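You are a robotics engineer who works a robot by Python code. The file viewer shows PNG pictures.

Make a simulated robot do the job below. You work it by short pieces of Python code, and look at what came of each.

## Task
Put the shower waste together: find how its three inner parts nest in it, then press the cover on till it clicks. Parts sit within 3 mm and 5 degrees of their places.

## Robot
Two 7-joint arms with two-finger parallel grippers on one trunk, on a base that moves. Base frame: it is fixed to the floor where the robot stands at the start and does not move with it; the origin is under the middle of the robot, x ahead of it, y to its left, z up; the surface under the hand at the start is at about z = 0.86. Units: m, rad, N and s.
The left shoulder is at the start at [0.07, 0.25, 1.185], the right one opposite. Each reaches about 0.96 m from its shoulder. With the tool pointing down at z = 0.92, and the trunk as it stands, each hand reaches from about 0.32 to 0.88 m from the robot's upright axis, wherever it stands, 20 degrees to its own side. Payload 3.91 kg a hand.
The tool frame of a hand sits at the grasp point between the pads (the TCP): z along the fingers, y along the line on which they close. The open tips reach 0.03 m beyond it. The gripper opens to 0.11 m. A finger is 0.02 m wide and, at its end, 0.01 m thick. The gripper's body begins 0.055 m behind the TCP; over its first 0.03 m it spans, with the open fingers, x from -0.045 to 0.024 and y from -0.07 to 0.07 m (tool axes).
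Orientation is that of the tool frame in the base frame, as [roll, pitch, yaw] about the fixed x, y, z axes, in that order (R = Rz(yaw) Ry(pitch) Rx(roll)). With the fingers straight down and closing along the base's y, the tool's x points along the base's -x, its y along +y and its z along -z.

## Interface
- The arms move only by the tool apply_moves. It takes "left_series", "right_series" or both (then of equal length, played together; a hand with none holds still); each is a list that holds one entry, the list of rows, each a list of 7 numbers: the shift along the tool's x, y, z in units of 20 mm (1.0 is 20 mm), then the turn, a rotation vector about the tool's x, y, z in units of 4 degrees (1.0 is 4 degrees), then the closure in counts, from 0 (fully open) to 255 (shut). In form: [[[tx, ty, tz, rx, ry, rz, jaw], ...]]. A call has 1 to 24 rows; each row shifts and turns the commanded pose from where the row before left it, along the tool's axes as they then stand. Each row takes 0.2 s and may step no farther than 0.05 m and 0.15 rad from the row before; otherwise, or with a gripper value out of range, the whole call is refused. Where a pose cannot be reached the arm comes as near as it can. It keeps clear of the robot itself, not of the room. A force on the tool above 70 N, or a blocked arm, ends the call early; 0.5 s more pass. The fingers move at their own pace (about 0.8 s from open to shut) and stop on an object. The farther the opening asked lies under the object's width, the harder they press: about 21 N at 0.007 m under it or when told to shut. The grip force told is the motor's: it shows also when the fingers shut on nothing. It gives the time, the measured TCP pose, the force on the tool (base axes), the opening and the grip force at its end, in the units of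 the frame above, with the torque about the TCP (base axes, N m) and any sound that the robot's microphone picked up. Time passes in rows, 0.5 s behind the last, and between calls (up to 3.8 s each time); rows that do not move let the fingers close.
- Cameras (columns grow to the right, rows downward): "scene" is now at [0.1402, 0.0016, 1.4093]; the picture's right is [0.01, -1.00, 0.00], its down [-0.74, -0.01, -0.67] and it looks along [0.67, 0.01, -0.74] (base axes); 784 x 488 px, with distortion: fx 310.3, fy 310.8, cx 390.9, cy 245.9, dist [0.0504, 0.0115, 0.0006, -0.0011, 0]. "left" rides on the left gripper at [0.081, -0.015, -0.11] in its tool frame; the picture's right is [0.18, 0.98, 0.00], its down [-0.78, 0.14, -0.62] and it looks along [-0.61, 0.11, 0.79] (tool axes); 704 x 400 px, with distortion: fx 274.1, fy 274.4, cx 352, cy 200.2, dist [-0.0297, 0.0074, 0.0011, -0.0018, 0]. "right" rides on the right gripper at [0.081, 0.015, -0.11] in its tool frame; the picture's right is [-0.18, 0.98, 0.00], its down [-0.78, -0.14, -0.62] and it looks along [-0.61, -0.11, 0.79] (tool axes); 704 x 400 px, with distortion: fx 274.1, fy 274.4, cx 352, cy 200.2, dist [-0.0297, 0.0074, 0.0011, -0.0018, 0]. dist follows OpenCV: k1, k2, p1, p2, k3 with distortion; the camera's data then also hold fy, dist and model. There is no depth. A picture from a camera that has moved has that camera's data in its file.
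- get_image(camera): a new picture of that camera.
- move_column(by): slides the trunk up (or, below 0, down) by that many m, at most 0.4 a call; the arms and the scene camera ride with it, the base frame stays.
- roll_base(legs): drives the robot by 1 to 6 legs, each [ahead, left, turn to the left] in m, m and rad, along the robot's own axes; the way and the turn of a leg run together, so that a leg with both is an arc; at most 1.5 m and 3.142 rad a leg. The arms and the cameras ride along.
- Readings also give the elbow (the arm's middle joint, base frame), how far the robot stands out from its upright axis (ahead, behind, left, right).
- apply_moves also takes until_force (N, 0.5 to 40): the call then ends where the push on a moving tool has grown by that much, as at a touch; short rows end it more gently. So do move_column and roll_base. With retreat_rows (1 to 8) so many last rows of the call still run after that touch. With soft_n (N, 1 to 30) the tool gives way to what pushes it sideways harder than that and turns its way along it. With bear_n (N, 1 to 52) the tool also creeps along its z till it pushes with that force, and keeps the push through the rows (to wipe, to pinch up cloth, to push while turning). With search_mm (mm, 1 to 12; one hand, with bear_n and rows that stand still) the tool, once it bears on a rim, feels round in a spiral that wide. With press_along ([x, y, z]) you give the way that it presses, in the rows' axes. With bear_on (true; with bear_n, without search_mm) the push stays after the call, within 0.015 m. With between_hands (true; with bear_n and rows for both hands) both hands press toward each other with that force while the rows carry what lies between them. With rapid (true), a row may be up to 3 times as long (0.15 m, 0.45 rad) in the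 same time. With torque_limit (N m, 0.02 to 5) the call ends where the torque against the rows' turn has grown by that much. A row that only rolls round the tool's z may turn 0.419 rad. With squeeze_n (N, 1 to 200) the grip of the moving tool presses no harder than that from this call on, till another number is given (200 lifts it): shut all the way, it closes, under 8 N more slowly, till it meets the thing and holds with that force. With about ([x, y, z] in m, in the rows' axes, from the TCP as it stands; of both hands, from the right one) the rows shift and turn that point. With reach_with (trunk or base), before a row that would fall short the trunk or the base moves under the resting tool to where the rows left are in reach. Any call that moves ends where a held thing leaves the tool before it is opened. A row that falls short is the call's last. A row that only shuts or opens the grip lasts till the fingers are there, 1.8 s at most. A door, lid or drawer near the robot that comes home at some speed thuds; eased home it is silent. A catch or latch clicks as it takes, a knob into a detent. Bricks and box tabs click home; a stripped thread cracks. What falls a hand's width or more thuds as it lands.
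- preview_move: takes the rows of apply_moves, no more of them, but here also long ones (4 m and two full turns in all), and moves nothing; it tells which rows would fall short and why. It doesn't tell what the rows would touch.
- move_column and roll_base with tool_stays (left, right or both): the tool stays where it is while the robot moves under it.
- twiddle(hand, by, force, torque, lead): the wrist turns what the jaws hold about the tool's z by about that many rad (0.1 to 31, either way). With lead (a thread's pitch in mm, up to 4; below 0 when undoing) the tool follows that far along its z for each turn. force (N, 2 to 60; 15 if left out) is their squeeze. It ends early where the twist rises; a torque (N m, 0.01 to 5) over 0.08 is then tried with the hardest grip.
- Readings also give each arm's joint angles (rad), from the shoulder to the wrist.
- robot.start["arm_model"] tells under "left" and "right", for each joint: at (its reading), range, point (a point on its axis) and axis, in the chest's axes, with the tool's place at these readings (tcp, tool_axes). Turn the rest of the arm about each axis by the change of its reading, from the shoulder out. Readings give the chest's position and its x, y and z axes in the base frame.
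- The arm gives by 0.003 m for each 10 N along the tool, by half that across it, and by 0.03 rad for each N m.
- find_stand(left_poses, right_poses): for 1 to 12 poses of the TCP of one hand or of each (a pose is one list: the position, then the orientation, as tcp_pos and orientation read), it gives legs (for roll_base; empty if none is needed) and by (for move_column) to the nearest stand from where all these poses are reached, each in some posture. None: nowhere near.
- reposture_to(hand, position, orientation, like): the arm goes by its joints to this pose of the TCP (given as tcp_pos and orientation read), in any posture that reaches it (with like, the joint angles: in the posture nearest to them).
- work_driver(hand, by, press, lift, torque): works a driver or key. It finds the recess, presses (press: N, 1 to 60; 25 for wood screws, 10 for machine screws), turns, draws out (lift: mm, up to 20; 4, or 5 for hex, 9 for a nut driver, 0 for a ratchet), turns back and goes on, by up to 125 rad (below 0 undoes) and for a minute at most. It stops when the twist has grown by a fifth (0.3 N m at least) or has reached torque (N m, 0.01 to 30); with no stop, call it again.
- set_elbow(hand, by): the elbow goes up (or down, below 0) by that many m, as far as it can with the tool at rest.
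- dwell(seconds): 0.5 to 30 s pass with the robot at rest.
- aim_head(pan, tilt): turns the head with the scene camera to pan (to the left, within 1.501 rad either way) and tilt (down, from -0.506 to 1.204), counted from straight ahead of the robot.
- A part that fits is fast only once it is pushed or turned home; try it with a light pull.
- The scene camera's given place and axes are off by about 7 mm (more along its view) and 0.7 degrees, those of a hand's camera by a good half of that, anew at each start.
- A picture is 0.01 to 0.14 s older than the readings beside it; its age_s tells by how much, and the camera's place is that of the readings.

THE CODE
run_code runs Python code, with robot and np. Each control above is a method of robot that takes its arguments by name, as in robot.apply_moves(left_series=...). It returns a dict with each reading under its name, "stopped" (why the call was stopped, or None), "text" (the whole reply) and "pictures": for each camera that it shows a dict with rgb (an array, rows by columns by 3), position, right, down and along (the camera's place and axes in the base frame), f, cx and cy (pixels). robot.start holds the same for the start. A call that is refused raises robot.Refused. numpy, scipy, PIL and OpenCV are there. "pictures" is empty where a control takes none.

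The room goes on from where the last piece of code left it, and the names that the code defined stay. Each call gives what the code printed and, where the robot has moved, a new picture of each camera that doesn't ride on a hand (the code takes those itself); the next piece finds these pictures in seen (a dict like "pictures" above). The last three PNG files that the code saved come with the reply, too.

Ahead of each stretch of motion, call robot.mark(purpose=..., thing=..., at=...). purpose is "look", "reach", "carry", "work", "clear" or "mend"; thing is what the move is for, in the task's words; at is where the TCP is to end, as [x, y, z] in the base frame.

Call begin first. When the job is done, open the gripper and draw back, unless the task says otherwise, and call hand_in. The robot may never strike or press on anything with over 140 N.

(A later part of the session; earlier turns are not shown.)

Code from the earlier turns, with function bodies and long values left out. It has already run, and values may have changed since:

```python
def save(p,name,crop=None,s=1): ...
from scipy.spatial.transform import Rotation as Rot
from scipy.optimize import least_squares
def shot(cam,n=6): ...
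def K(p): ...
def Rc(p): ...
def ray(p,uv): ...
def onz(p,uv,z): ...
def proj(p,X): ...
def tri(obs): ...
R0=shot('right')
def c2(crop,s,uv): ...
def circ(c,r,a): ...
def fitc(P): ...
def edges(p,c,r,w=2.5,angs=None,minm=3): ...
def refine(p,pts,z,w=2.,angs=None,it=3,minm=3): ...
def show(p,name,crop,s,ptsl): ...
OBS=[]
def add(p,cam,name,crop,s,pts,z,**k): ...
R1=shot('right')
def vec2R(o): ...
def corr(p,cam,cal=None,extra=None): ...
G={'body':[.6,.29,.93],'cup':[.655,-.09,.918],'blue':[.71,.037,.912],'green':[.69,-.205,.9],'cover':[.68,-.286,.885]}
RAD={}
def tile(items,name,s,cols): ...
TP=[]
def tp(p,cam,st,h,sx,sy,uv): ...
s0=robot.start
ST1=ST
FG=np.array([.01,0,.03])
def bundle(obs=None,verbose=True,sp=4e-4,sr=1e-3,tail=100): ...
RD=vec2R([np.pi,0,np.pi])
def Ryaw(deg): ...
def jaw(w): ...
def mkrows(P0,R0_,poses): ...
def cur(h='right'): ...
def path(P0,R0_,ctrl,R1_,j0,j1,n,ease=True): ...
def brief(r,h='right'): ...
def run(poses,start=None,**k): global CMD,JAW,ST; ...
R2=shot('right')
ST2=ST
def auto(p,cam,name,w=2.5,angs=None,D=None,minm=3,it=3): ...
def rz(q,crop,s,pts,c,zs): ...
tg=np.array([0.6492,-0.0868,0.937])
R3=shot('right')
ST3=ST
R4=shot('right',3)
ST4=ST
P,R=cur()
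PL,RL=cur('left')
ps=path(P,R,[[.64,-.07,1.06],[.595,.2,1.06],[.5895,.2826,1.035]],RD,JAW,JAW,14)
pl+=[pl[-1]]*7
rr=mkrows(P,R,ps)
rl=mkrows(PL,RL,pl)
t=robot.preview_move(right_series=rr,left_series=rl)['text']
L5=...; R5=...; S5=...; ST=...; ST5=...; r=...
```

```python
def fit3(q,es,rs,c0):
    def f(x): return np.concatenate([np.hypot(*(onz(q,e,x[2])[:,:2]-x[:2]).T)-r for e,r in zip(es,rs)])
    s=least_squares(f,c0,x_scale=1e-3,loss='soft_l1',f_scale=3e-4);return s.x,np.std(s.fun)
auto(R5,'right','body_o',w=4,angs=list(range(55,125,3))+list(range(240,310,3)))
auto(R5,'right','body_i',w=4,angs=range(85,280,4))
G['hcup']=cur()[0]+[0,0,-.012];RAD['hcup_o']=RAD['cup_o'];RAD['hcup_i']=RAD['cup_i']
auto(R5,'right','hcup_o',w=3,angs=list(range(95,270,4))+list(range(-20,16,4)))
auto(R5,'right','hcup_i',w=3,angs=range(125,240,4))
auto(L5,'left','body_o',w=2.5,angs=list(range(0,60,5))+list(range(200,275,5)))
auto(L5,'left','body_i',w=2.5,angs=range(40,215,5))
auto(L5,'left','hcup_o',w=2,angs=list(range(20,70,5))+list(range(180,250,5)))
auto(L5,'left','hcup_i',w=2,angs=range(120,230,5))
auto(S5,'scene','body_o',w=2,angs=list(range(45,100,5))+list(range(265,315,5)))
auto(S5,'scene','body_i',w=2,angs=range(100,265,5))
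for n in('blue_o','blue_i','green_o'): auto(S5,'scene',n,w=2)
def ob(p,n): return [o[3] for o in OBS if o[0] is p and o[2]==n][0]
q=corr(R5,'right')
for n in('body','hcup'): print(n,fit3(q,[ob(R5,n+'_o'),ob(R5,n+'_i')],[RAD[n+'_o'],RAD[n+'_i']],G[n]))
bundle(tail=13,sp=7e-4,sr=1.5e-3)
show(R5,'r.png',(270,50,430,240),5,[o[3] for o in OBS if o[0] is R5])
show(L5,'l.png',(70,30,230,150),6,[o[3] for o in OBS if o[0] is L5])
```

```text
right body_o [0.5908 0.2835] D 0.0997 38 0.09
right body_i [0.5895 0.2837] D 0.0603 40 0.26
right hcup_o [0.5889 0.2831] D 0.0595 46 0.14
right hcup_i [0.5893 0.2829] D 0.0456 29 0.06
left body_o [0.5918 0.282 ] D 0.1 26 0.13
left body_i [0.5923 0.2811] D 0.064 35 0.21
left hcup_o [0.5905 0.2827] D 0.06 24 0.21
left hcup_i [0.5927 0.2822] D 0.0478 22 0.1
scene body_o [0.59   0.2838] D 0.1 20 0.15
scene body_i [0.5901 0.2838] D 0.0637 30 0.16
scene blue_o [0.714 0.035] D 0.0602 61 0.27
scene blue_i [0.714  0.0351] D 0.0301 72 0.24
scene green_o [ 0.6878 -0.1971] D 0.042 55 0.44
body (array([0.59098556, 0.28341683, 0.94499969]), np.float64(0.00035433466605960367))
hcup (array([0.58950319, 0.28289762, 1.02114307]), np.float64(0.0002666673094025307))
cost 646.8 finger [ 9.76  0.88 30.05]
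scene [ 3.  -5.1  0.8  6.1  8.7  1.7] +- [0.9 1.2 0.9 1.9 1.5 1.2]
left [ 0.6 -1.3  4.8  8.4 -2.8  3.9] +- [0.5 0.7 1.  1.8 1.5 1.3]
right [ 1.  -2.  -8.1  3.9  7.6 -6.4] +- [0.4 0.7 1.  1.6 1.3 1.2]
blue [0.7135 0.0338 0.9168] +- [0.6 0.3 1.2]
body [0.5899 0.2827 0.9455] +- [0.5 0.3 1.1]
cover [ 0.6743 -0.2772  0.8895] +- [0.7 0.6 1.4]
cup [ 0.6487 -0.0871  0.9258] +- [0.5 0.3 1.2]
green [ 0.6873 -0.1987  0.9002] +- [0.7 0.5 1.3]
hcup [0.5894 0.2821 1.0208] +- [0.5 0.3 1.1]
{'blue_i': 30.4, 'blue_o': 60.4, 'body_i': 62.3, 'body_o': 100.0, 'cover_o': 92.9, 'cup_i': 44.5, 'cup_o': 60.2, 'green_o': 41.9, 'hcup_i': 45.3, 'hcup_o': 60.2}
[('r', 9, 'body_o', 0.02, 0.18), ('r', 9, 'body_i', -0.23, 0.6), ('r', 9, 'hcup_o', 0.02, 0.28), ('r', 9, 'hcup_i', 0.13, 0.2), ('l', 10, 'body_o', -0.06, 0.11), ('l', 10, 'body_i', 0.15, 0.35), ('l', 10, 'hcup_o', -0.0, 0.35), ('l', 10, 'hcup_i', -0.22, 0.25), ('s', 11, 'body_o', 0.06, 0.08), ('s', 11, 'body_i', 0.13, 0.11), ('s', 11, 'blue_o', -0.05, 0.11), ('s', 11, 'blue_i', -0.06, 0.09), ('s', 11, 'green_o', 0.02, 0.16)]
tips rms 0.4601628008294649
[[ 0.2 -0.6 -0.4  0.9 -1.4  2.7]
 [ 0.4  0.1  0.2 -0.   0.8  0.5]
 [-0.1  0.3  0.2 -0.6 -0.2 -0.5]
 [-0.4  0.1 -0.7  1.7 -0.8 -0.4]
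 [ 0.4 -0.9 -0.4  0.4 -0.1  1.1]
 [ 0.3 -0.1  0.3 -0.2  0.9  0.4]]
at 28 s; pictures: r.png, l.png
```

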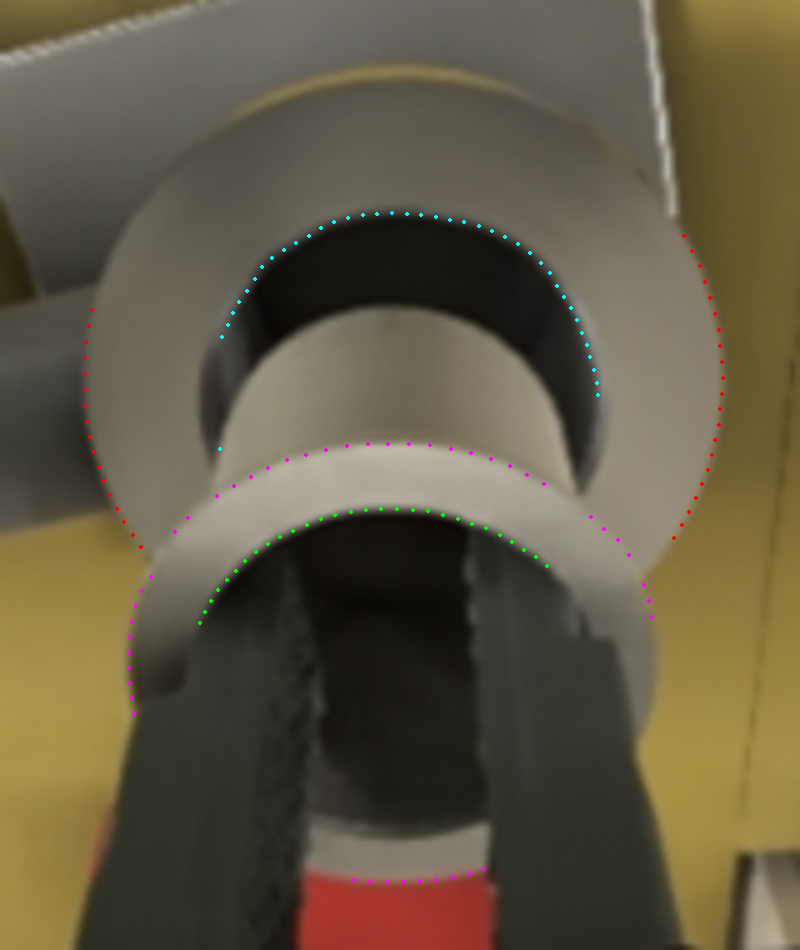

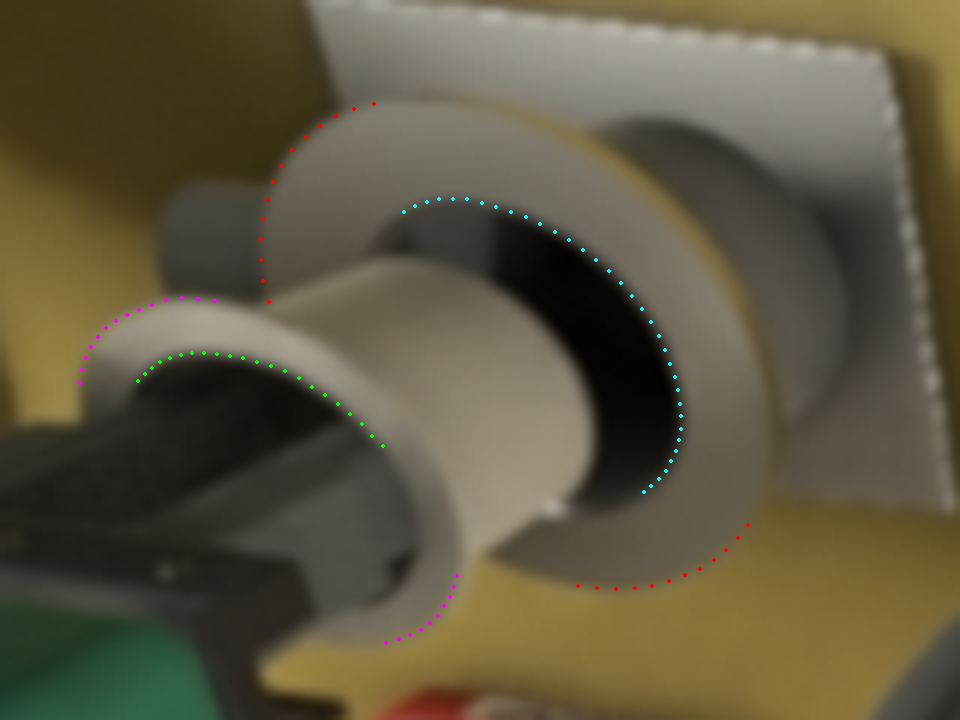

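```python
P,R=cur();B=np.array([.5906,.2838])
r=run(path(P,R,[[*B,1.01],[*B,.967]],RD,JAW,JAW,6))
R6=shot('right');L6=shot('left');ST6=ST
def meas(p,cam,c,r,angs,w=3):
    q=corr(p,cam);x,e,sd=refine(q,proj(q,circ(c,r,np.arange(0,6.2,1.))),c[2],w=w,angs=angs)
    f,sd=fit3(q,[e],[r],np.array(c));print('  at z',np.round(c[2],4),np.round(x[:2],4),'D',round(x[2]*2e3,1),'| fixed D',np.round(f,4),round(sd*1e3,2));return e
AB=list(range(45,125,3))+list(range(240,315,3))
e1=meas(R6,'right',G['body'],.05,AB)
e2=meas(R6,'right',cur()[0]-[0,0,.013],.0301,list(range(95,270,4))+list(range(-20,16,4)),2)
show(R6,'r.png',(250,80,450,270),5,[e1,e2]);save(L6,'l.png',(70,30,230,150),6)
```

```text
t 32.0 stopped None | tcp [0.5901, 0.284, 0.9662] [-3.14, 0.001, 3.141] F [0.6, 0.5, -0.3] M [0.0, -0.01, 0.02] w 0.0202 ff 0.1
   right joints allow a turn about the tool's z of: [4.887, -1.222]
   err mm [-0.5  0.2 -0.8] deg [-0.09 -0.06 -0.03]
  at z 0.9455 [0.5921 0.2842] D 99.3 | fixed D [0.5927 0.284  0.9445] 0.07
  at z 0.9532 [0.5879 0.2834] D 57.6 | fixed D [0.5918 0.2825 0.9471] 0.41
at 36 s; pictures: scene, r.png, l.png
```

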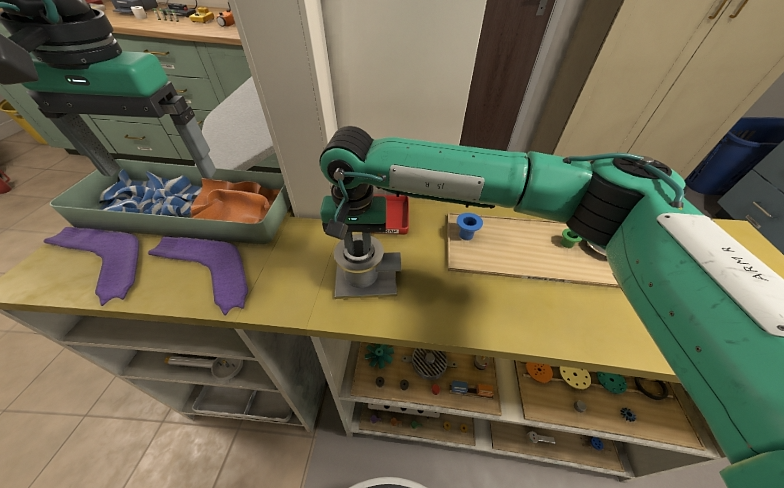

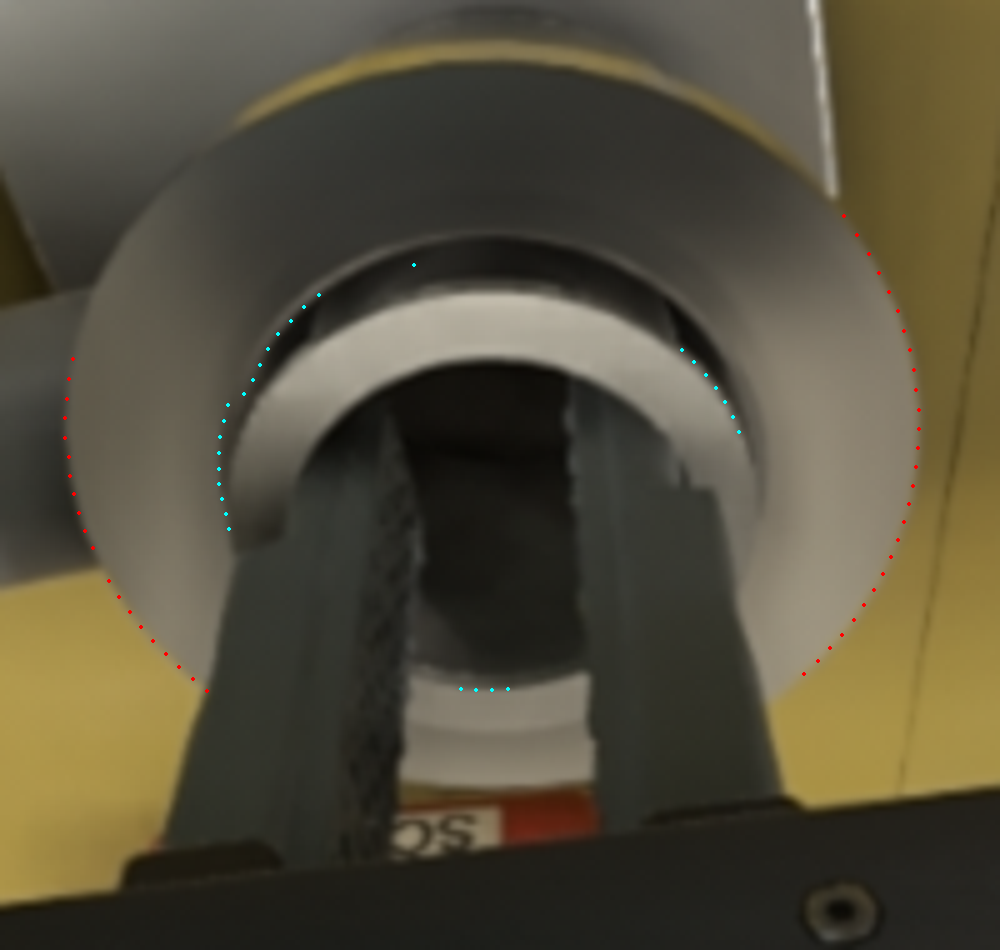

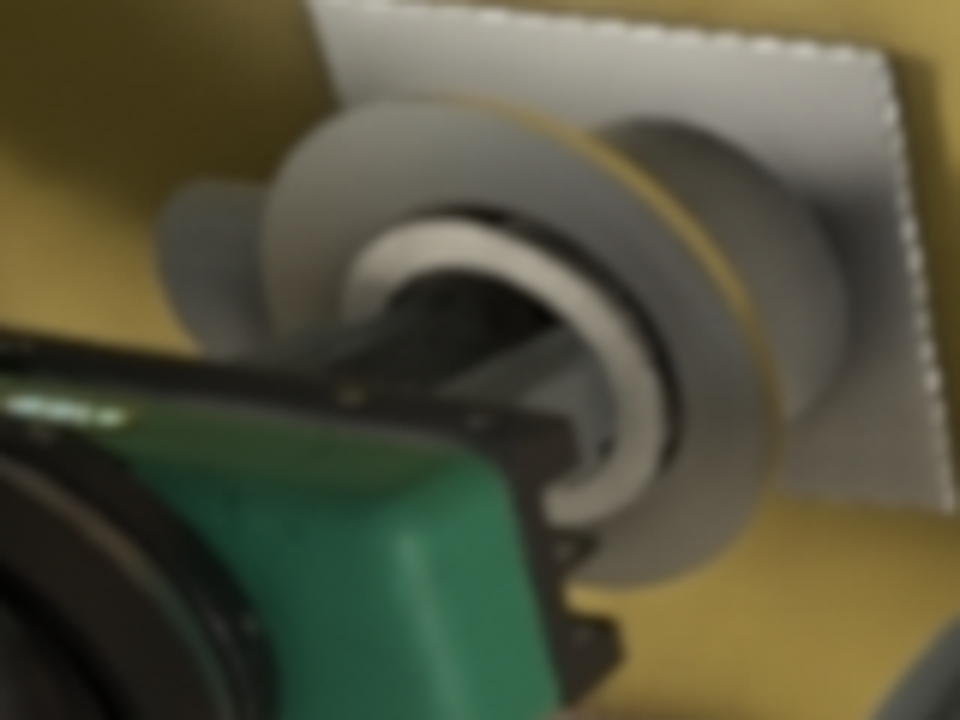

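```python
q=corr(R6,'right')
print(fit3(q,[ob(R5,'hcup_o')],[.0301],G['hcup']-[0,0,.068]))
for p,st in((R2,ST2),(R3,ST3),(R4,ST4),(R5,ST5),(R6,ST6)):
    Rt=vec2R(st['right_orientation']);print(np.round(Rt.T@(p['position']-st['right_tcp_pos']),4),np.round(Rt.T@p['along'],4))
auto(R6,'right','body_o',w=4,angs=AB+list(range(150,212,4))+list(range(-8,12,3)))
G['h2']=cur()[0]+[0,0,-.013];RAD['h2_o']=.0301
OBS.append((R6,'right','h2_o',ob(R5,'hcup_o')))
auto(L6,'left','body_o',w=2.5,angs=list(range(25,60,5))+list(range(200,290,5)))
auto(L6,'left','h2_o',w=2,angs=list(range(30,70,5))+list(range(180,250,5)),it=1)
bundle(tail=4,sp=7e-4,sr=1.5e-3)
show(R6,'r.png',(250,80,450,270),5,[o[3] for o in OBS if o[0] is R6])
```

```text
(array([0.59324447, 0.28413011, 0.95385358]), np.float64(0.0001392445728152975))
[ 0.0809  0.014  -0.111 ] [-0.6076 -0.1065  0.7871]
[ 0.0803  0.0147 -0.1103] [-0.6067 -0.111   0.7872]
[ 0.0811  0.0147 -0.1095] [-0.6067 -0.1122  0.7869]
[ 0.0818  0.014  -0.1091] [-0.6058 -0.1099  0.788 ]
[ 0.0786  0.0148 -0.1103] [-0.6054 -0.1093  0.7884]
right body_o [0.5922 0.2841] D 0.0992 63 0.09
left body_o [0.5916 0.2819] D 0.0999 22 0.1
left h2_o [0.5925 0.2822] D 0.0609 22 0.17
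cost 678.4 finger [ 9.75  0.85 30.03]
scene [ 2.7 -4.9  0.8  6.6  9.1  2. ] +- [0.9 1.2 0.9 1.9 1.5 1.2]
left [ 0.7 -1.6  4.9  7.  -3.3  4.6] +- [0.5 0.7 1.  1.7 1.4 1.2]
right [ 0.7 -2.4 -8.4  3.1  7.1 -5.9] +- [0.4 0.7 1.  1.5 1.3 1.1]
blue [0.7138 0.0337 0.9167] +- [0.6 0.3 1.2]
body [0.5903 0.2828 0.9453] +- [0.5 0.3 1.1]
cover [ 0.6744 -0.2775  0.8895] +- [0.7 0.6 1.4]
cup [ 0.6489 -0.0872  0.9258] +- [0.5 0.3 1.2]
green [ 0.6875 -0.1989  0.9002] +- [0.7 0.4 1.3]
h2 [0.5915 0.2828 0.9534] +- [0.5 0.3 1.2]
hcup [0.5897 0.2822 1.0207] +- [0.5 0.3 1.1]
{'blue_i': 30.4, 'blue_o': 60.5, 'body_i': 62.4, 'body_o': 100.0, 'cover_o': 93.0, 'cup_i': 44.5, 'cup_o': 60.2, 'green_o': 41.9, 'h2_o': 60.8, 'hcup_i': 45.4, 'hcup_o': 60.3}
[('r', 12, 'body_o', -0.06, 0.14), ('r', 12, 'h2_o', -0.02, 0.25), ('l', 13, 'body_o', -0.06, 0.17), ('l', 13, 'h2_o', 0.04, 0.16)]
tips rms 0.47778192055024615
[[-0.2  0.5  0.3 -0.9 -0.3 -0.7]
 [-0.   0.4 -0.1  1.2 -0.5 -0.3]
 [ 0.4 -0.7 -0.3  0.2  0.   0.9]
 [ 0.2 -0.1  0.3 -0.2  0.9  0.4]
 [-1.2 -1.1 -1.7  0.4 -0.8 -0. ]
 [ 0.2 -0.4 -0.3  0.9  0.3  0.8]]
at 36 s; pictures: r.png
```

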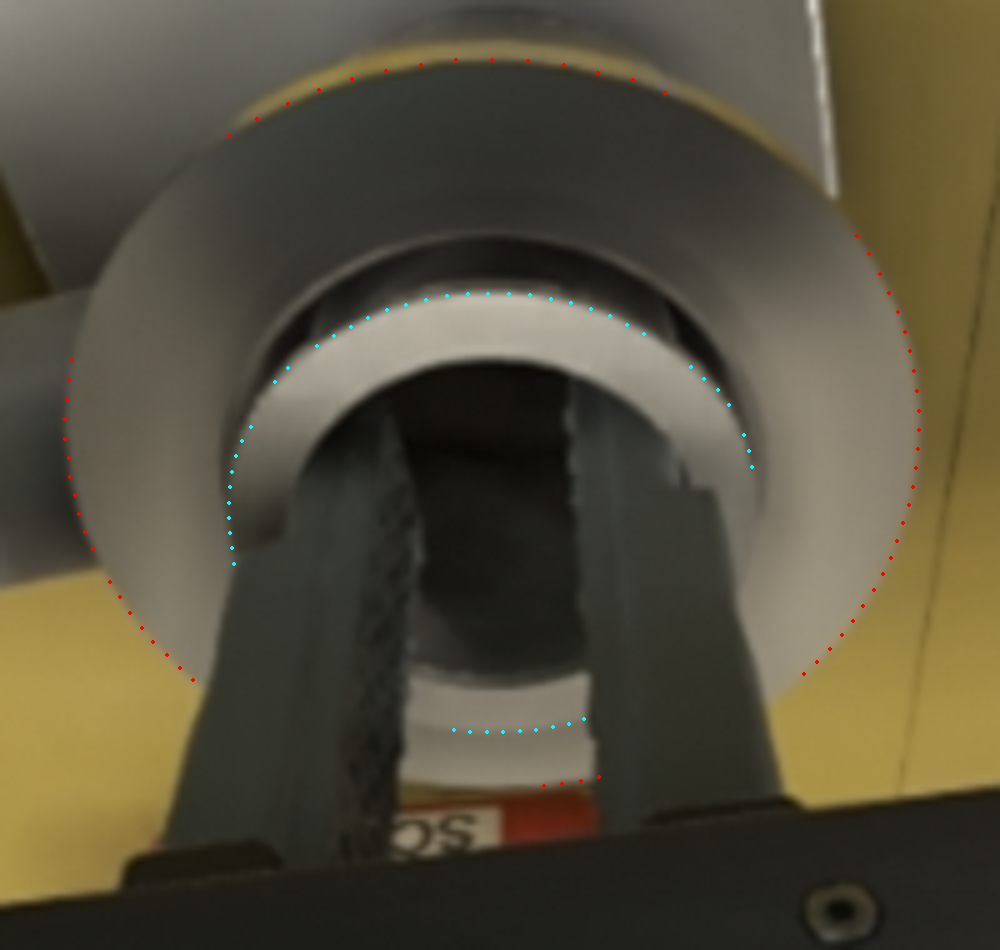

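```python
P,R=cur();B=P[:2]+[-.0008,0]
r=run([([*B,z],RD,JAW) for z in np.arange(.962,.9315,-.003)],until_force=5)
R7=shot('right');ST7=ST
save(R7,'r.png',(240,80,460,280),5)
```

```text
t 40.2 stopped stopped in row 9 (right hand): the force on the tool changed by as much as was asked; the commanded pose now lies on the row's line, as far along as the tool got | tcp [0.5898, 0.2848, 0.9464] [-3.14, 0.001, 3.141] F [0.4, 0.3, -0.8] M [0.01, -0.01, -0.03] w 0.0202 ff 0.1
   right joints allow a turn about the tool's z of: [4.887, -1.222]
   stopped in row 9 (right hand): the force on the tool changed by as much as was asked; the commanded pose now lies on the row's line, as far along as the tool got
   err mm [ 0.5  0.8 14.4] deg [-0.09 -0.06 -0.03]
at 42 s; pictures: scene, r.png
```

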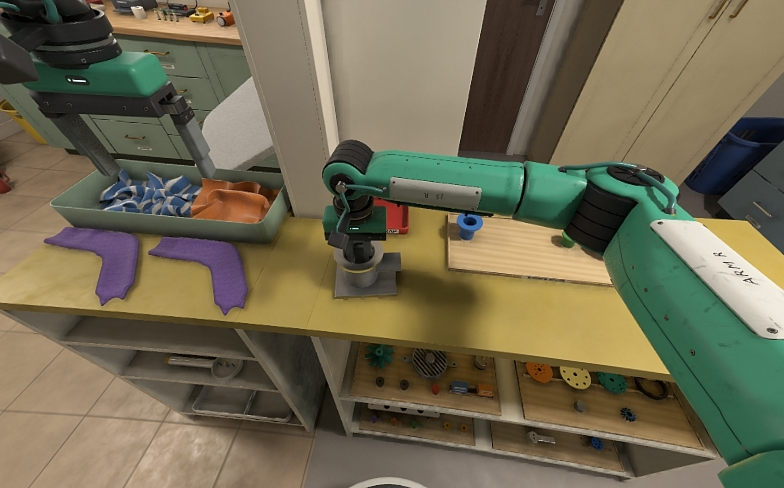

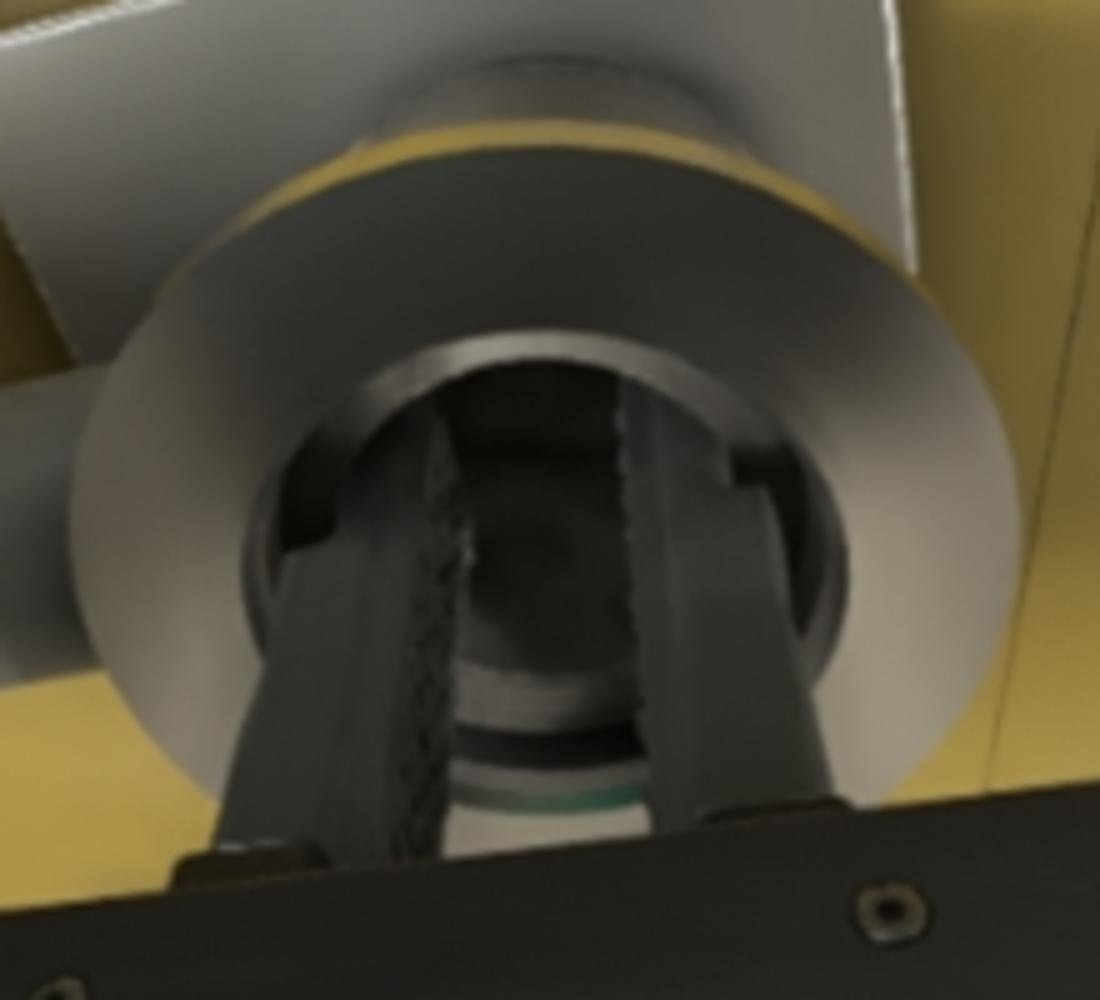

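```python
P,R=cur()
robot.mark(purpose='clear',thing='white cup (first inner part)',at=[float(P[0]),float(P[1]),1.0])
j=jaw(.009)
ps=[(P,R,j)]+path(P,R,[[P[0],P[1],1.0]],RD,j,j,4)
r=run(ps)
R8=shot('right');L8=shot('left');S8=shot('scene');ST8=ST
save(R8,'r.png',(260,60,440,240),6);save(L8,'l.png',(90,30,230,150),7);save(S8,'s.png',(320,225,410,305),10)
```

```text
t 44.3 stopped None | tcp [0.589, 0.2845, 1.0005] [3.138, -0.002, 3.141] F [0.0, 0.5, 0.7] M [0.01, 0.02, -0.02] w 0.0091 ff 0.1
   right joints allow a turn about the tool's z of: [4.887, -1.222]
   err mm [-0.8 -0.3  0.5] deg [ 0.21  0.11 -0.03]
at 44 s; pictures: scene, r.png, l.png, s.png
```

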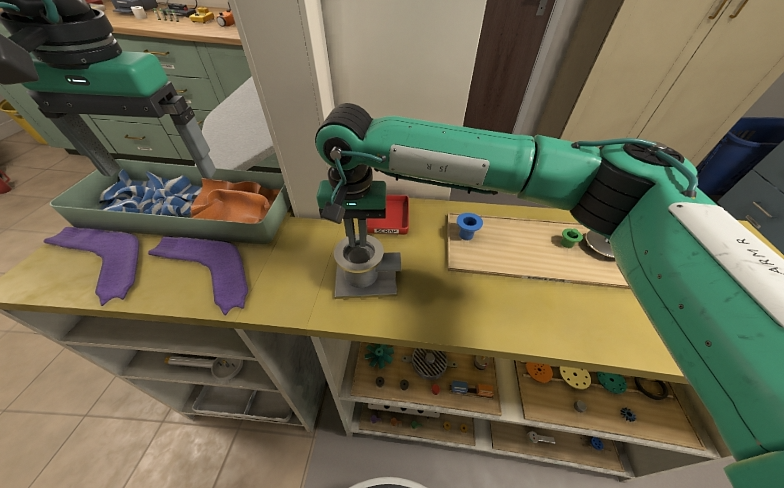

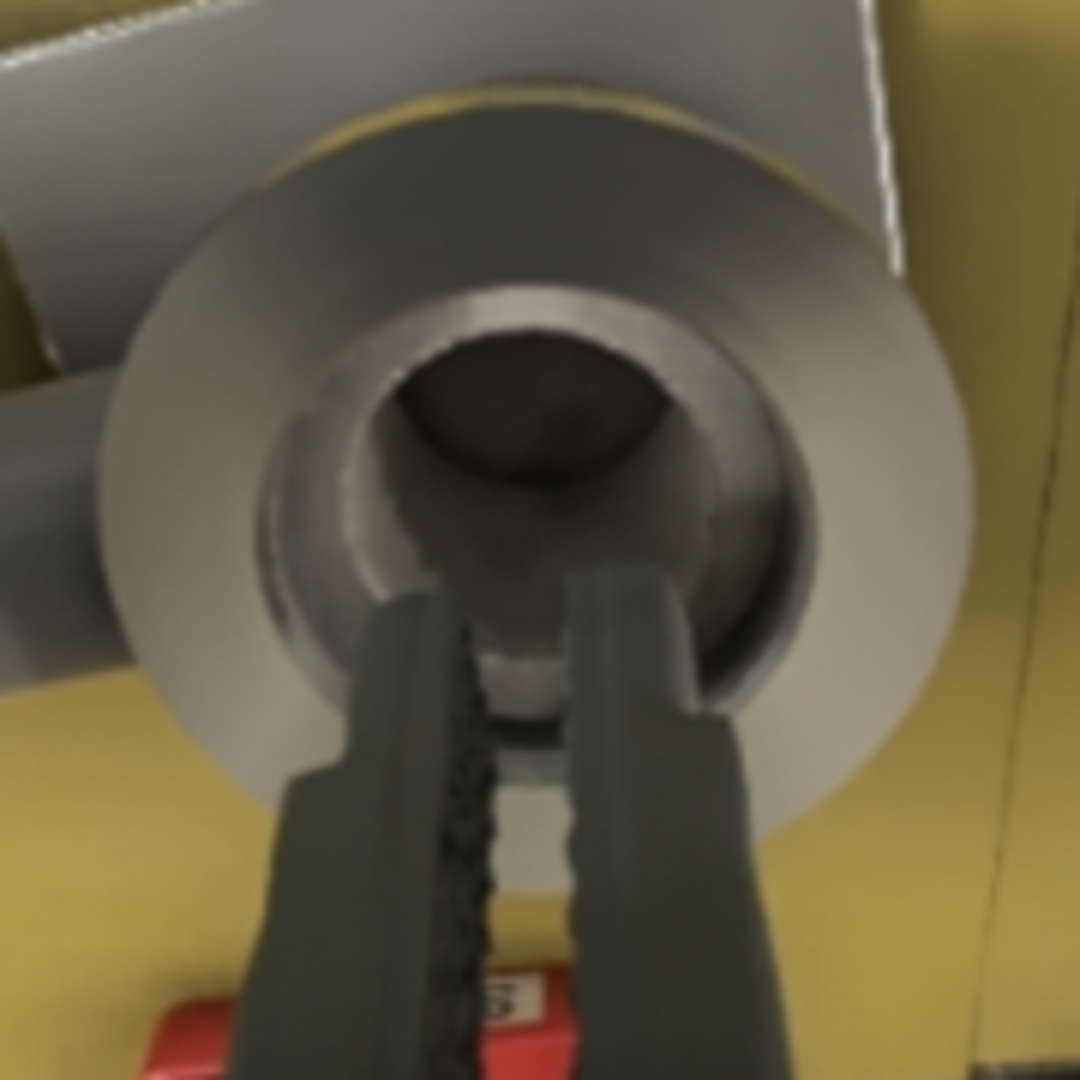

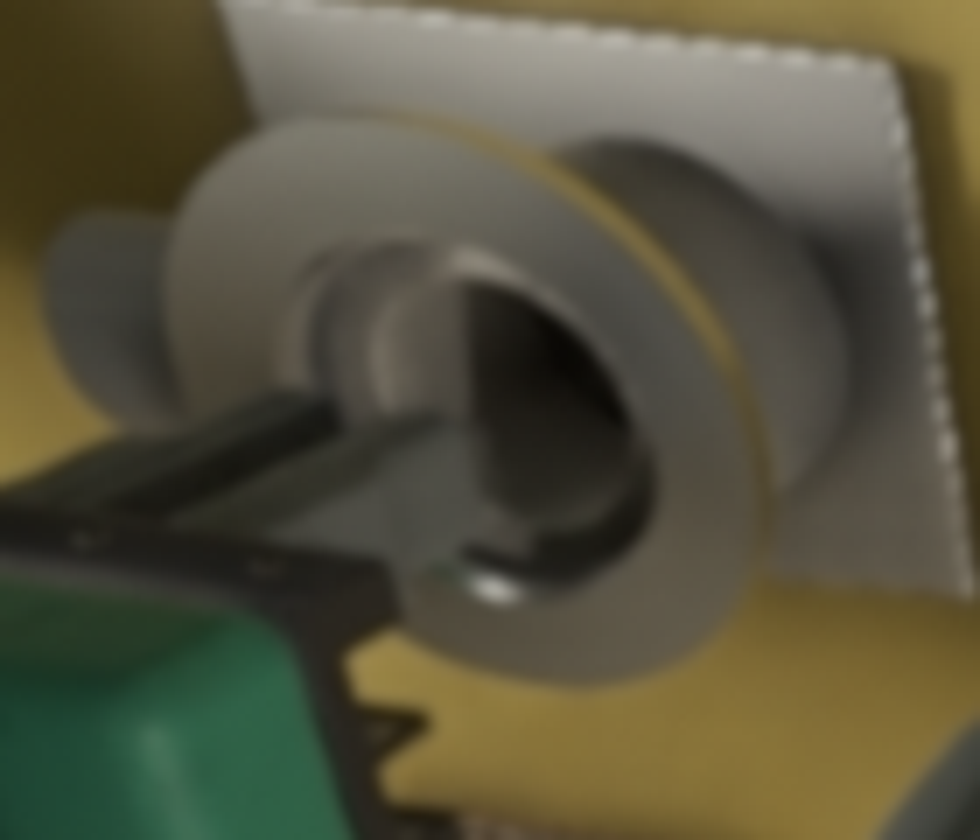

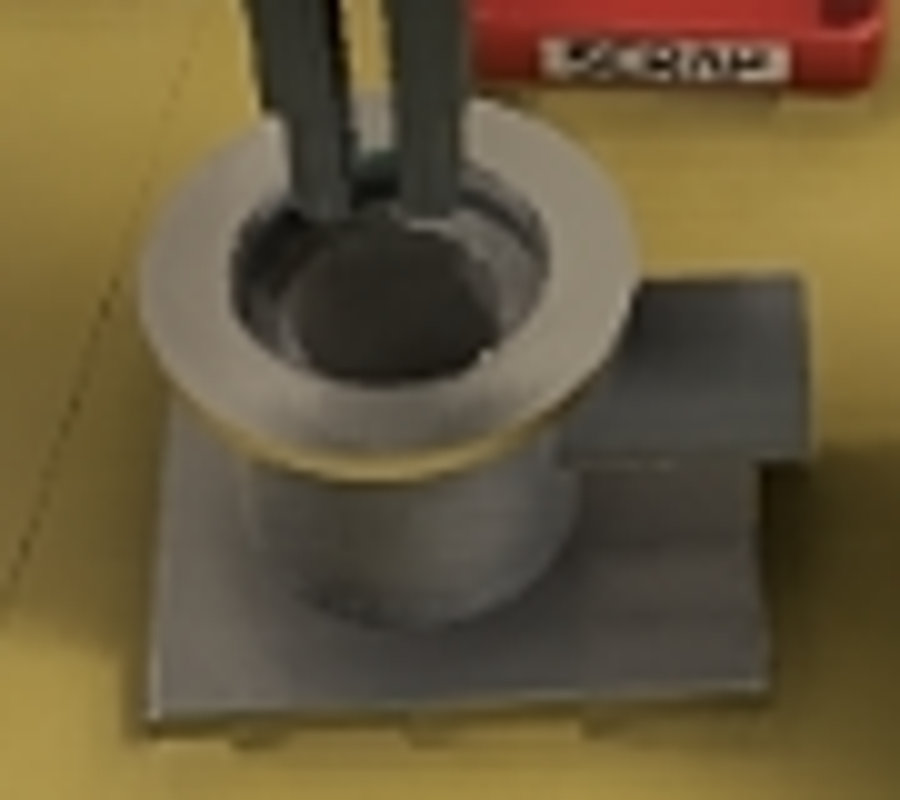

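```python
auto(R8,'right','body_o',w=4,angs=AB+list(range(150,212,4))+list(range(-3,5,2)))
q=corr(R8,'right');b8,_=fit3(q,[ob(R8,'body_o')],[.05],G['body']);print('body',b8)
print('cup inner');rz(q,(260,60),6,[(535,330),(400,380),(343,490),(375,600),(530,657),(715,500),(670,385)],b8,[.928,.93,.932,.934,.936])
print('cup outer');rz(q,(260,60),6,[(530,718),(783,540),(745,640)],b8,[.928,.93,.932,.934,.936])
print('mouth');rz(q,(260,60),6,[(535,283),(255,530),(818,530),(530,785),(530,750),(272,530),(803,530)],b8,[b8[2],b8[2]-.002,b8[2]-.005])
robot.mark(purpose='reach',thing='blue tube (second inner part)',at=[0.7138,0.0337,0.942])
P,R=cur()
r=run(path(P,R,[[.6,.26,1.03],[.70,.06,1.03],[.7135,.034,.985]],RD,JAW,jaw(.078),10))
R9=shot('right');S9=shot('scene');ST9=ST
save(R9,'r.png',(230,70,480,250),5.5)
```

```text
right body_o [0.5918 0.2836] D 0.1013 62 0.1
body [0.59078486 0.2837857  0.94749202]
cup inner
  z 0.928 [20.1 21.6 24.4 26.7 24.7 22.4 20.9]
  z 0.93 [20.9 22.  24.1 25.8 23.5 22.1 21.3]
  z 0.932 [21.6 22.4 23.9 25.  22.3 21.9 21.7]
  z 0.934 [22.3 22.8 23.7 24.2 21.1 21.7 22.2]
  z 0.936 [23.1 23.3 23.6 23.4 19.8 21.5 22.6]
cup outer
  z 0.928 [34.4 32.2 35.3]
  z 0.93 [33.1 31.7 34.3]
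  z 0.932 [31.8 31.2 33.4]
  z 0.934 [30.5 30.7 32.5]
  z 0.936 [29.2 30.2 31.6]
mouth
  z 0.9474920191418101 [32.3 32.4 32.4 31.8 26.4 30.5 30.7]
  z 0.9454920191418101 [31.6 32.7 32.7 33.2 27.8 30.7 30.9]
  z 0.9424920191418101 [30.6 33.2 33.1 35.4 29.8 31.2 31.3]
t 46.9 stopped None | tcp [0.7136, 0.0318, 0.9834] [3.141, -0.007, -3.139] F [-0.2, -0.5, 0.6] M [0.0, -0.01, 0.04] w 0.0783 ff 0.0
   right joints allow a turn about the tool's z of: [5.236, -0.698]
   err mm [ 0.1 -2.2 -1.6] deg [0.03 0.4  0.15]
at 47 s; pictures: scene, r.png
```

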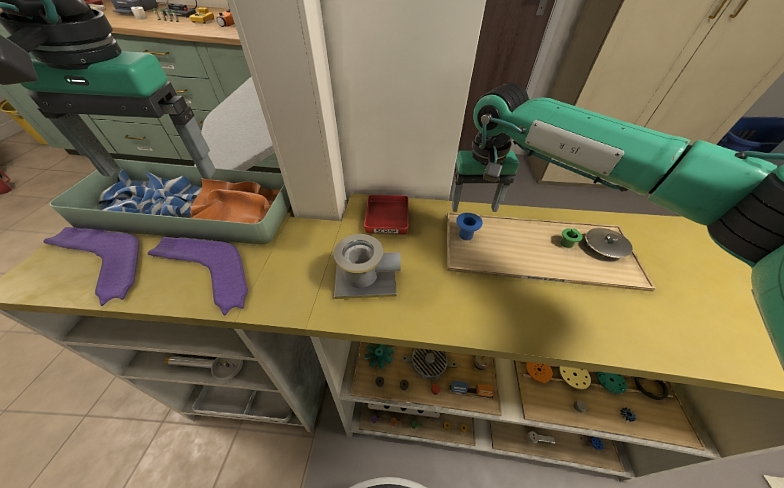

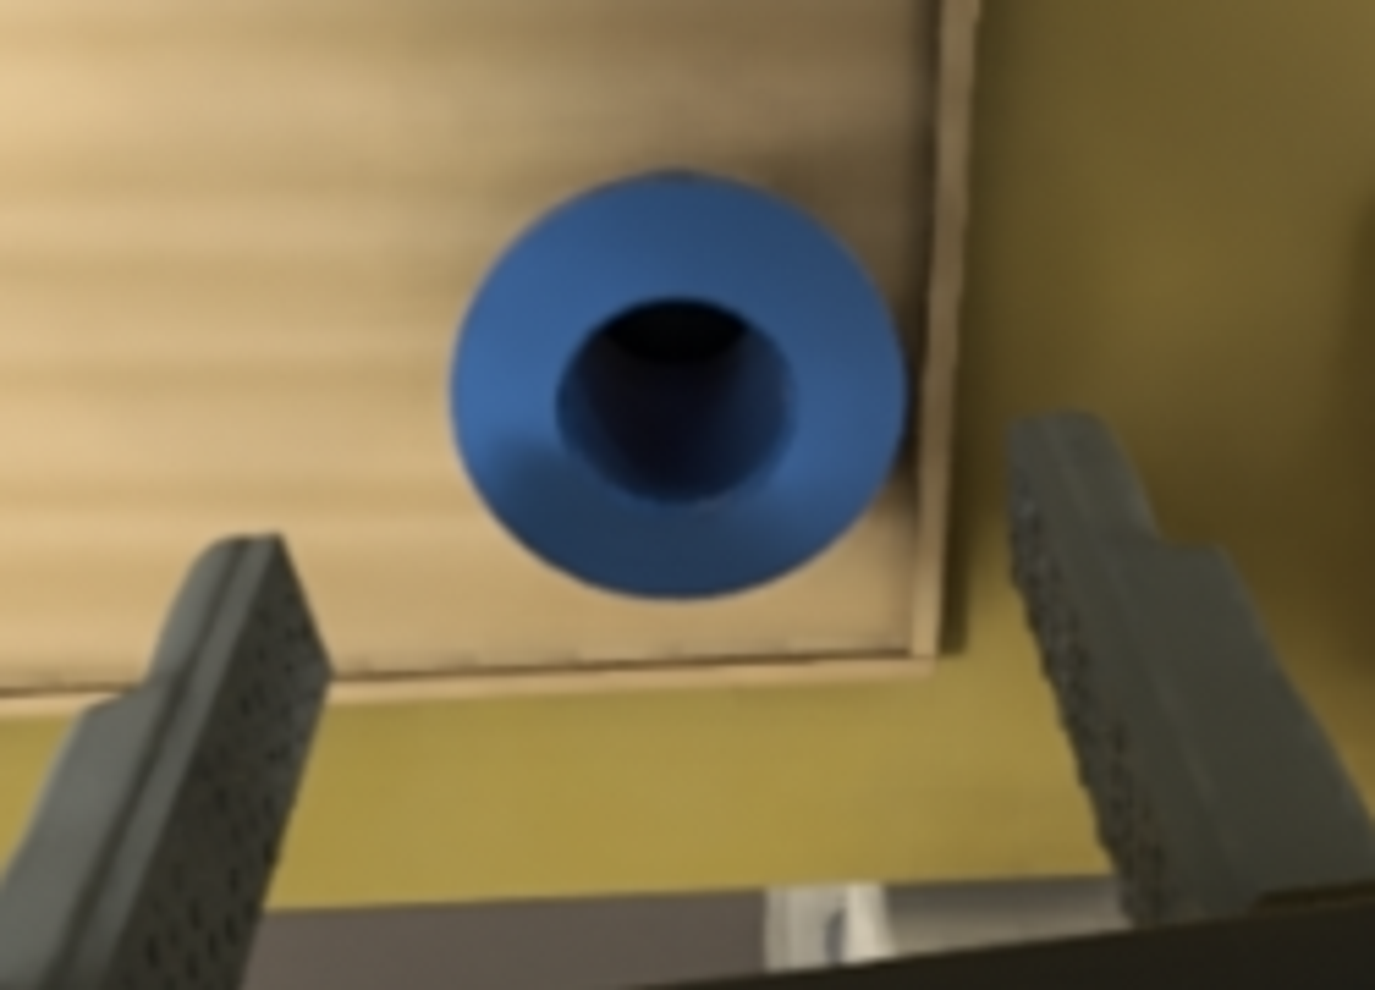

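```python
prs=((R0,s0),(R1,ST1),(R2,ST2),(R3,ST3),(R4,ST4),(R5,ST5),(R6,ST6),(R7,ST7),(R8,ST8),(R9,ST9))
cp=[];cR=[]
for p,st in prs:
    q=corr(p,'right');Rt=vec2R(st['right_orientation']);cp.append(Rt.T@(q['position']-st['right_tcp_pos']));cR.append(Rt.T@Rc(q))
CP=np.mean(cp,0);CR=Rot.from_matrix(np.array(cR)).mean().as_matrix();print(CP,np.std(cp,0))
def virt(p,T,Rt):
    q=dict(p);q['position']=np.array(T)+Rt@CP;q['right'],q['down'],q['along']=(Rt@CR).T;return q
tips=[(t[4],t[5],t[6],t[7]) for t in TP if t[1]=='right' and t[0] is not R1]
tips+=[(1,-1,.0783,np.array(c2((230,70),5.5,(279,532)))),(-1,-1,.0783,np.array(c2((230,70),5.5,(334,672)))),(1,1,.0783,np.array(c2((230,70),5.5,(1008,422))))]
def f(x):
    q=virt(R9,x,np.eye(3));return np.concatenate([proj(q,[sx*FG[0],sy*(w/2+FG[1]),.03])[0]-uv for sx,sy,w,uv in tips])
s=least_squares(f,np.zeros(3),x_scale=1e-3);print(s.x,np.round(s.fun,1));CP=CP+s.x
def rel(p,c,r,angs=None,w=3,it=2,st=None):
    st=st or ST;T=np.array(st['right_tcp_pos']);q=virt(p,T,vec2R(st['right_orientation']));c=np.array(c,float)
    for k in range(it+1):
        e=edges(q,c,r,w if k==0 else 2,angs);c,sd=fit3(q,[e],[r],c)
    print('  centre',np.round(c,4),'rel mm',np.round((c-T)*1e3,1),'sd',round(sd*1e3,2),len(e));return c,e
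c,e1=rel(R9,G['blue'],.0301,list(range(-110,115,4)),w=5)
q=virt(R9,*cur());print(fitc(onz(q,e1,.9167))[0])
x,e2,sd=refine(q,proj(q,circ(c,.0152,np.arange(6.))),c[2]);print(x)
show(R9,'r.png',(290,80,420,200),8,[e1,e2,proj(q,circ(c,.0301,np.arange(0,6.28,.1)))])
```

```text
[ 0.08729026  0.01630847 -0.11534744] [0.00108017 0.0008112  0.00085451]
[-0.00019635  0.0007883   0.00102619] [-0.4  0.1  0.2  0.2  0.1 -0.  -0.2 -0.9  0.2  0.  -0.1  0.7  0.2  0.
 -0.1  0.1  0.  -0.2]
  centre [0.7147 0.0347 0.9152] rel mm [  1.1   2.9 -68.2] sd 0.08 57
[0.71397967 0.03477099 0.02984584]
[0.71398459 0.03461136 0.01471383]
at 47 s; pictures: r.png
```

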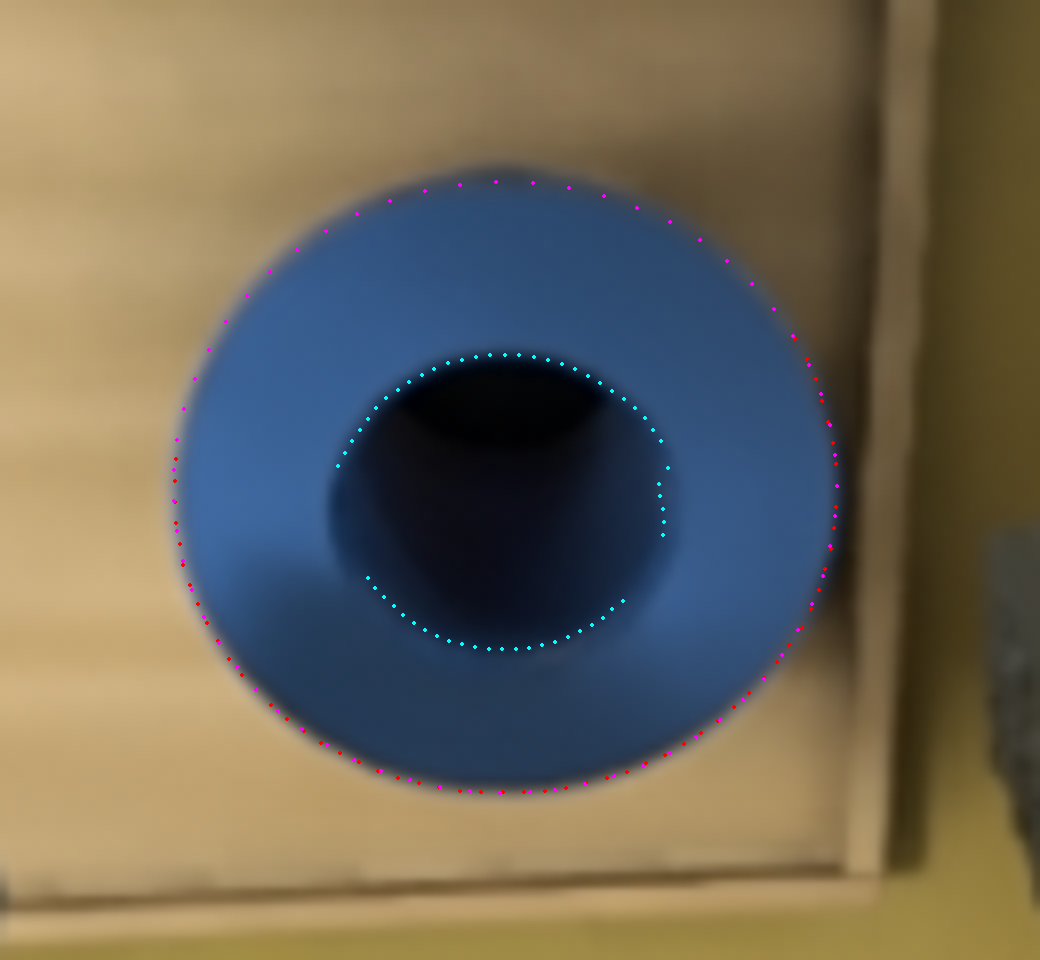

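```python
def half():
    P,R=cur();return P,Rot.from_rotvec(0.4*Rot.from_matrix(R@RD.T).as_rotvec()).as_matrix()@RD
P,R=half();tg=P+[.0008,.0029,-.042]
r=run(path(P,R,[[tg[0],tg[1],P[2]-.02],tg],RD,JAW,jaw(.070),5),start=(P,R))
R10=shot('right');ST10=ST
c,e1=rel(R10,cur()[0]-[0,0,.0255],.0300,list(range(-55,50,4))+list(range(110,135,4))+list(range(230,255,4)),w=5)
show(R10,'r.png',(260,110,450,260),6,[e1])
d=(c-cur()[0])*1e3
if abs(d[0])<2.5 and abs(d[1])<2.5 and -26.5<d[2]<-23.5:
    P,R=cur();r=run([(P,R,255)],squeeze_n=14)
    R11=shot('right');ST11=ST
    c,e1=rel(R11,cur()[0]-[0,0,.0255],.0300,list(range(-45,40,4))+list(range(110,135,4))+list(range(230,255,4)),w=5)
    show(R11,'r2.png',(260,110,450,260),6,[e1])
```

```text
t 48.3 stopped None | tcp [0.7148, 0.0349, 0.9423] [-3.14, 0.0, -3.139] F [-0.7, 0.3, -0.3] M [-0.01, 0.0, -0.02] w 0.0702 ff 0.0
   right joints allow a turn about the tool's z of: [5.411, -0.698]
   err mm [0.4 0.2 0.9] deg [-0.09 -0.    0.15]
  centre [0.7155 0.0345 0.9158] rel mm [  0.7  -0.4 -26.5] sd 0.2 41
at 48 s; pictures: scene, r.png
```

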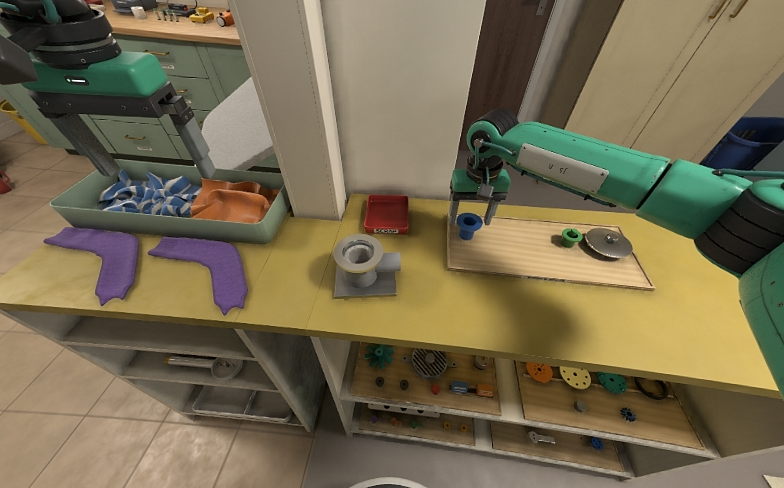

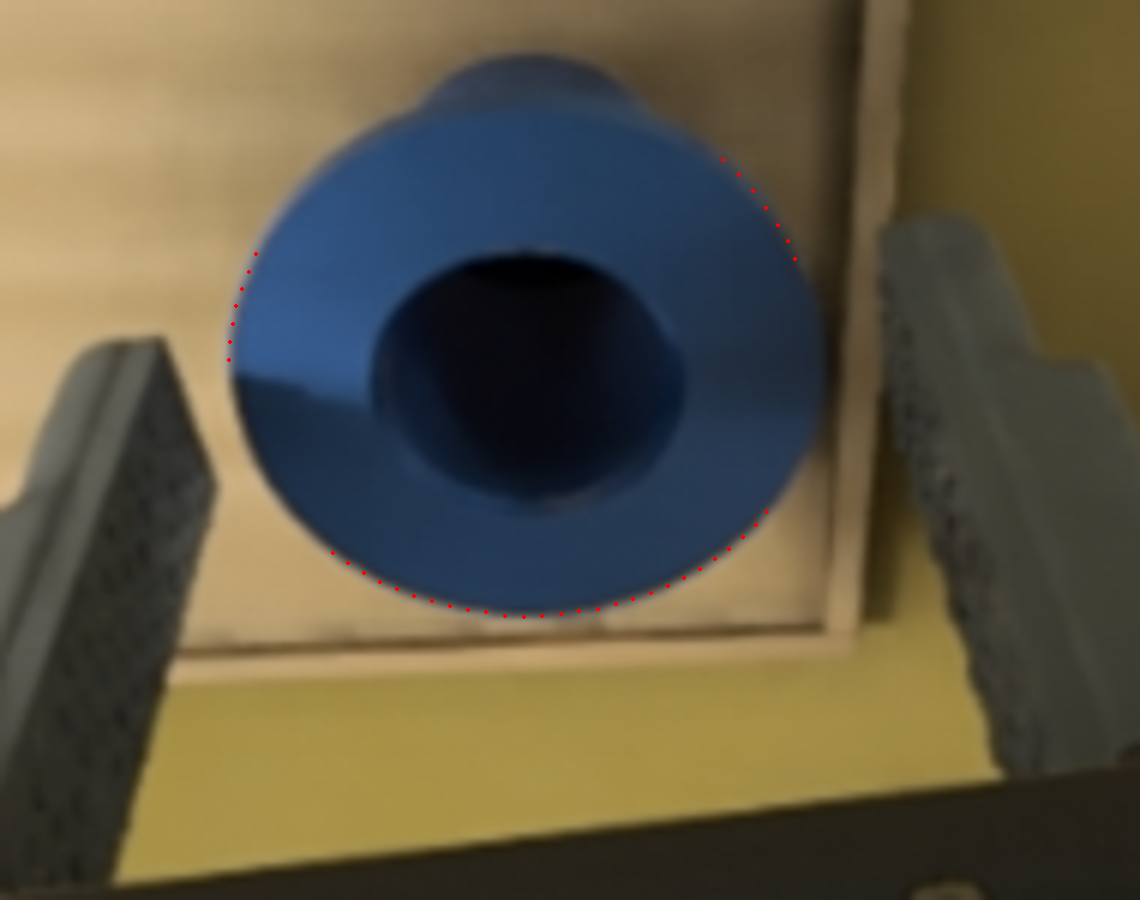

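```python
P,R=half();tg=P+[.0005,-.0003,-.0015]
r=run([(tg,RD,jaw(.066)),(tg,RD,255)],start=(P,R),squeeze_n=14)
AH=list(range(-45,40,4))+list(range(115,135,4))+list(range(230,250,4))
if .055<r['right_gripper_width']<.063:
    robot.mark(purpose='carry',thing='blue tube (second inner part) into the white cup',at=[0.590,0.284,0.977])
    P,R=half();r=run(path(P,R,[P+[0,0,.025]],RD,255,255,3),start=(P,R))
R11=shot('right');ST11=ST
c,e1=rel(R11,cur()[0]-[0,0,.025],.0300,AH,w=5)
show(R11,'r2.png',(260,110,450,260),6,[e1])
```

```text
t 49.3 stopped None | tcp [0.715, 0.0357, 0.9413] [-3.139, 0.006, 3.137] F [-0.6, -0.7, -0.2] M [-0.01, -0.01, 0.05] w 0.0591 ff 12.3
   right joints allow a turn about the tool's z of: [5.411, -0.698]
   err mm [-0.3  1.1  0.5] deg [-0.15 -0.34 -0.26]
t 50.4 stopped None | tcp [0.7149, 0.035, 0.9639] [-3.14, -0.005, 3.138] F [0.0, 0.1, 0.7] M [-0.03, 0.0, 0.02] w 0.0591 ff 12.2
   right joints allow a turn about the tool's z of: [5.236, -0.698]
   err mm [-0.1 -0.7 -2.4] deg [-0.09  0.29 -0.21]
  centre [0.715  0.0352 0.9392] rel mm [  0.1   0.2 -24.7] sd 0.16 32
at 50 s; pictures: scene, r2.png
```

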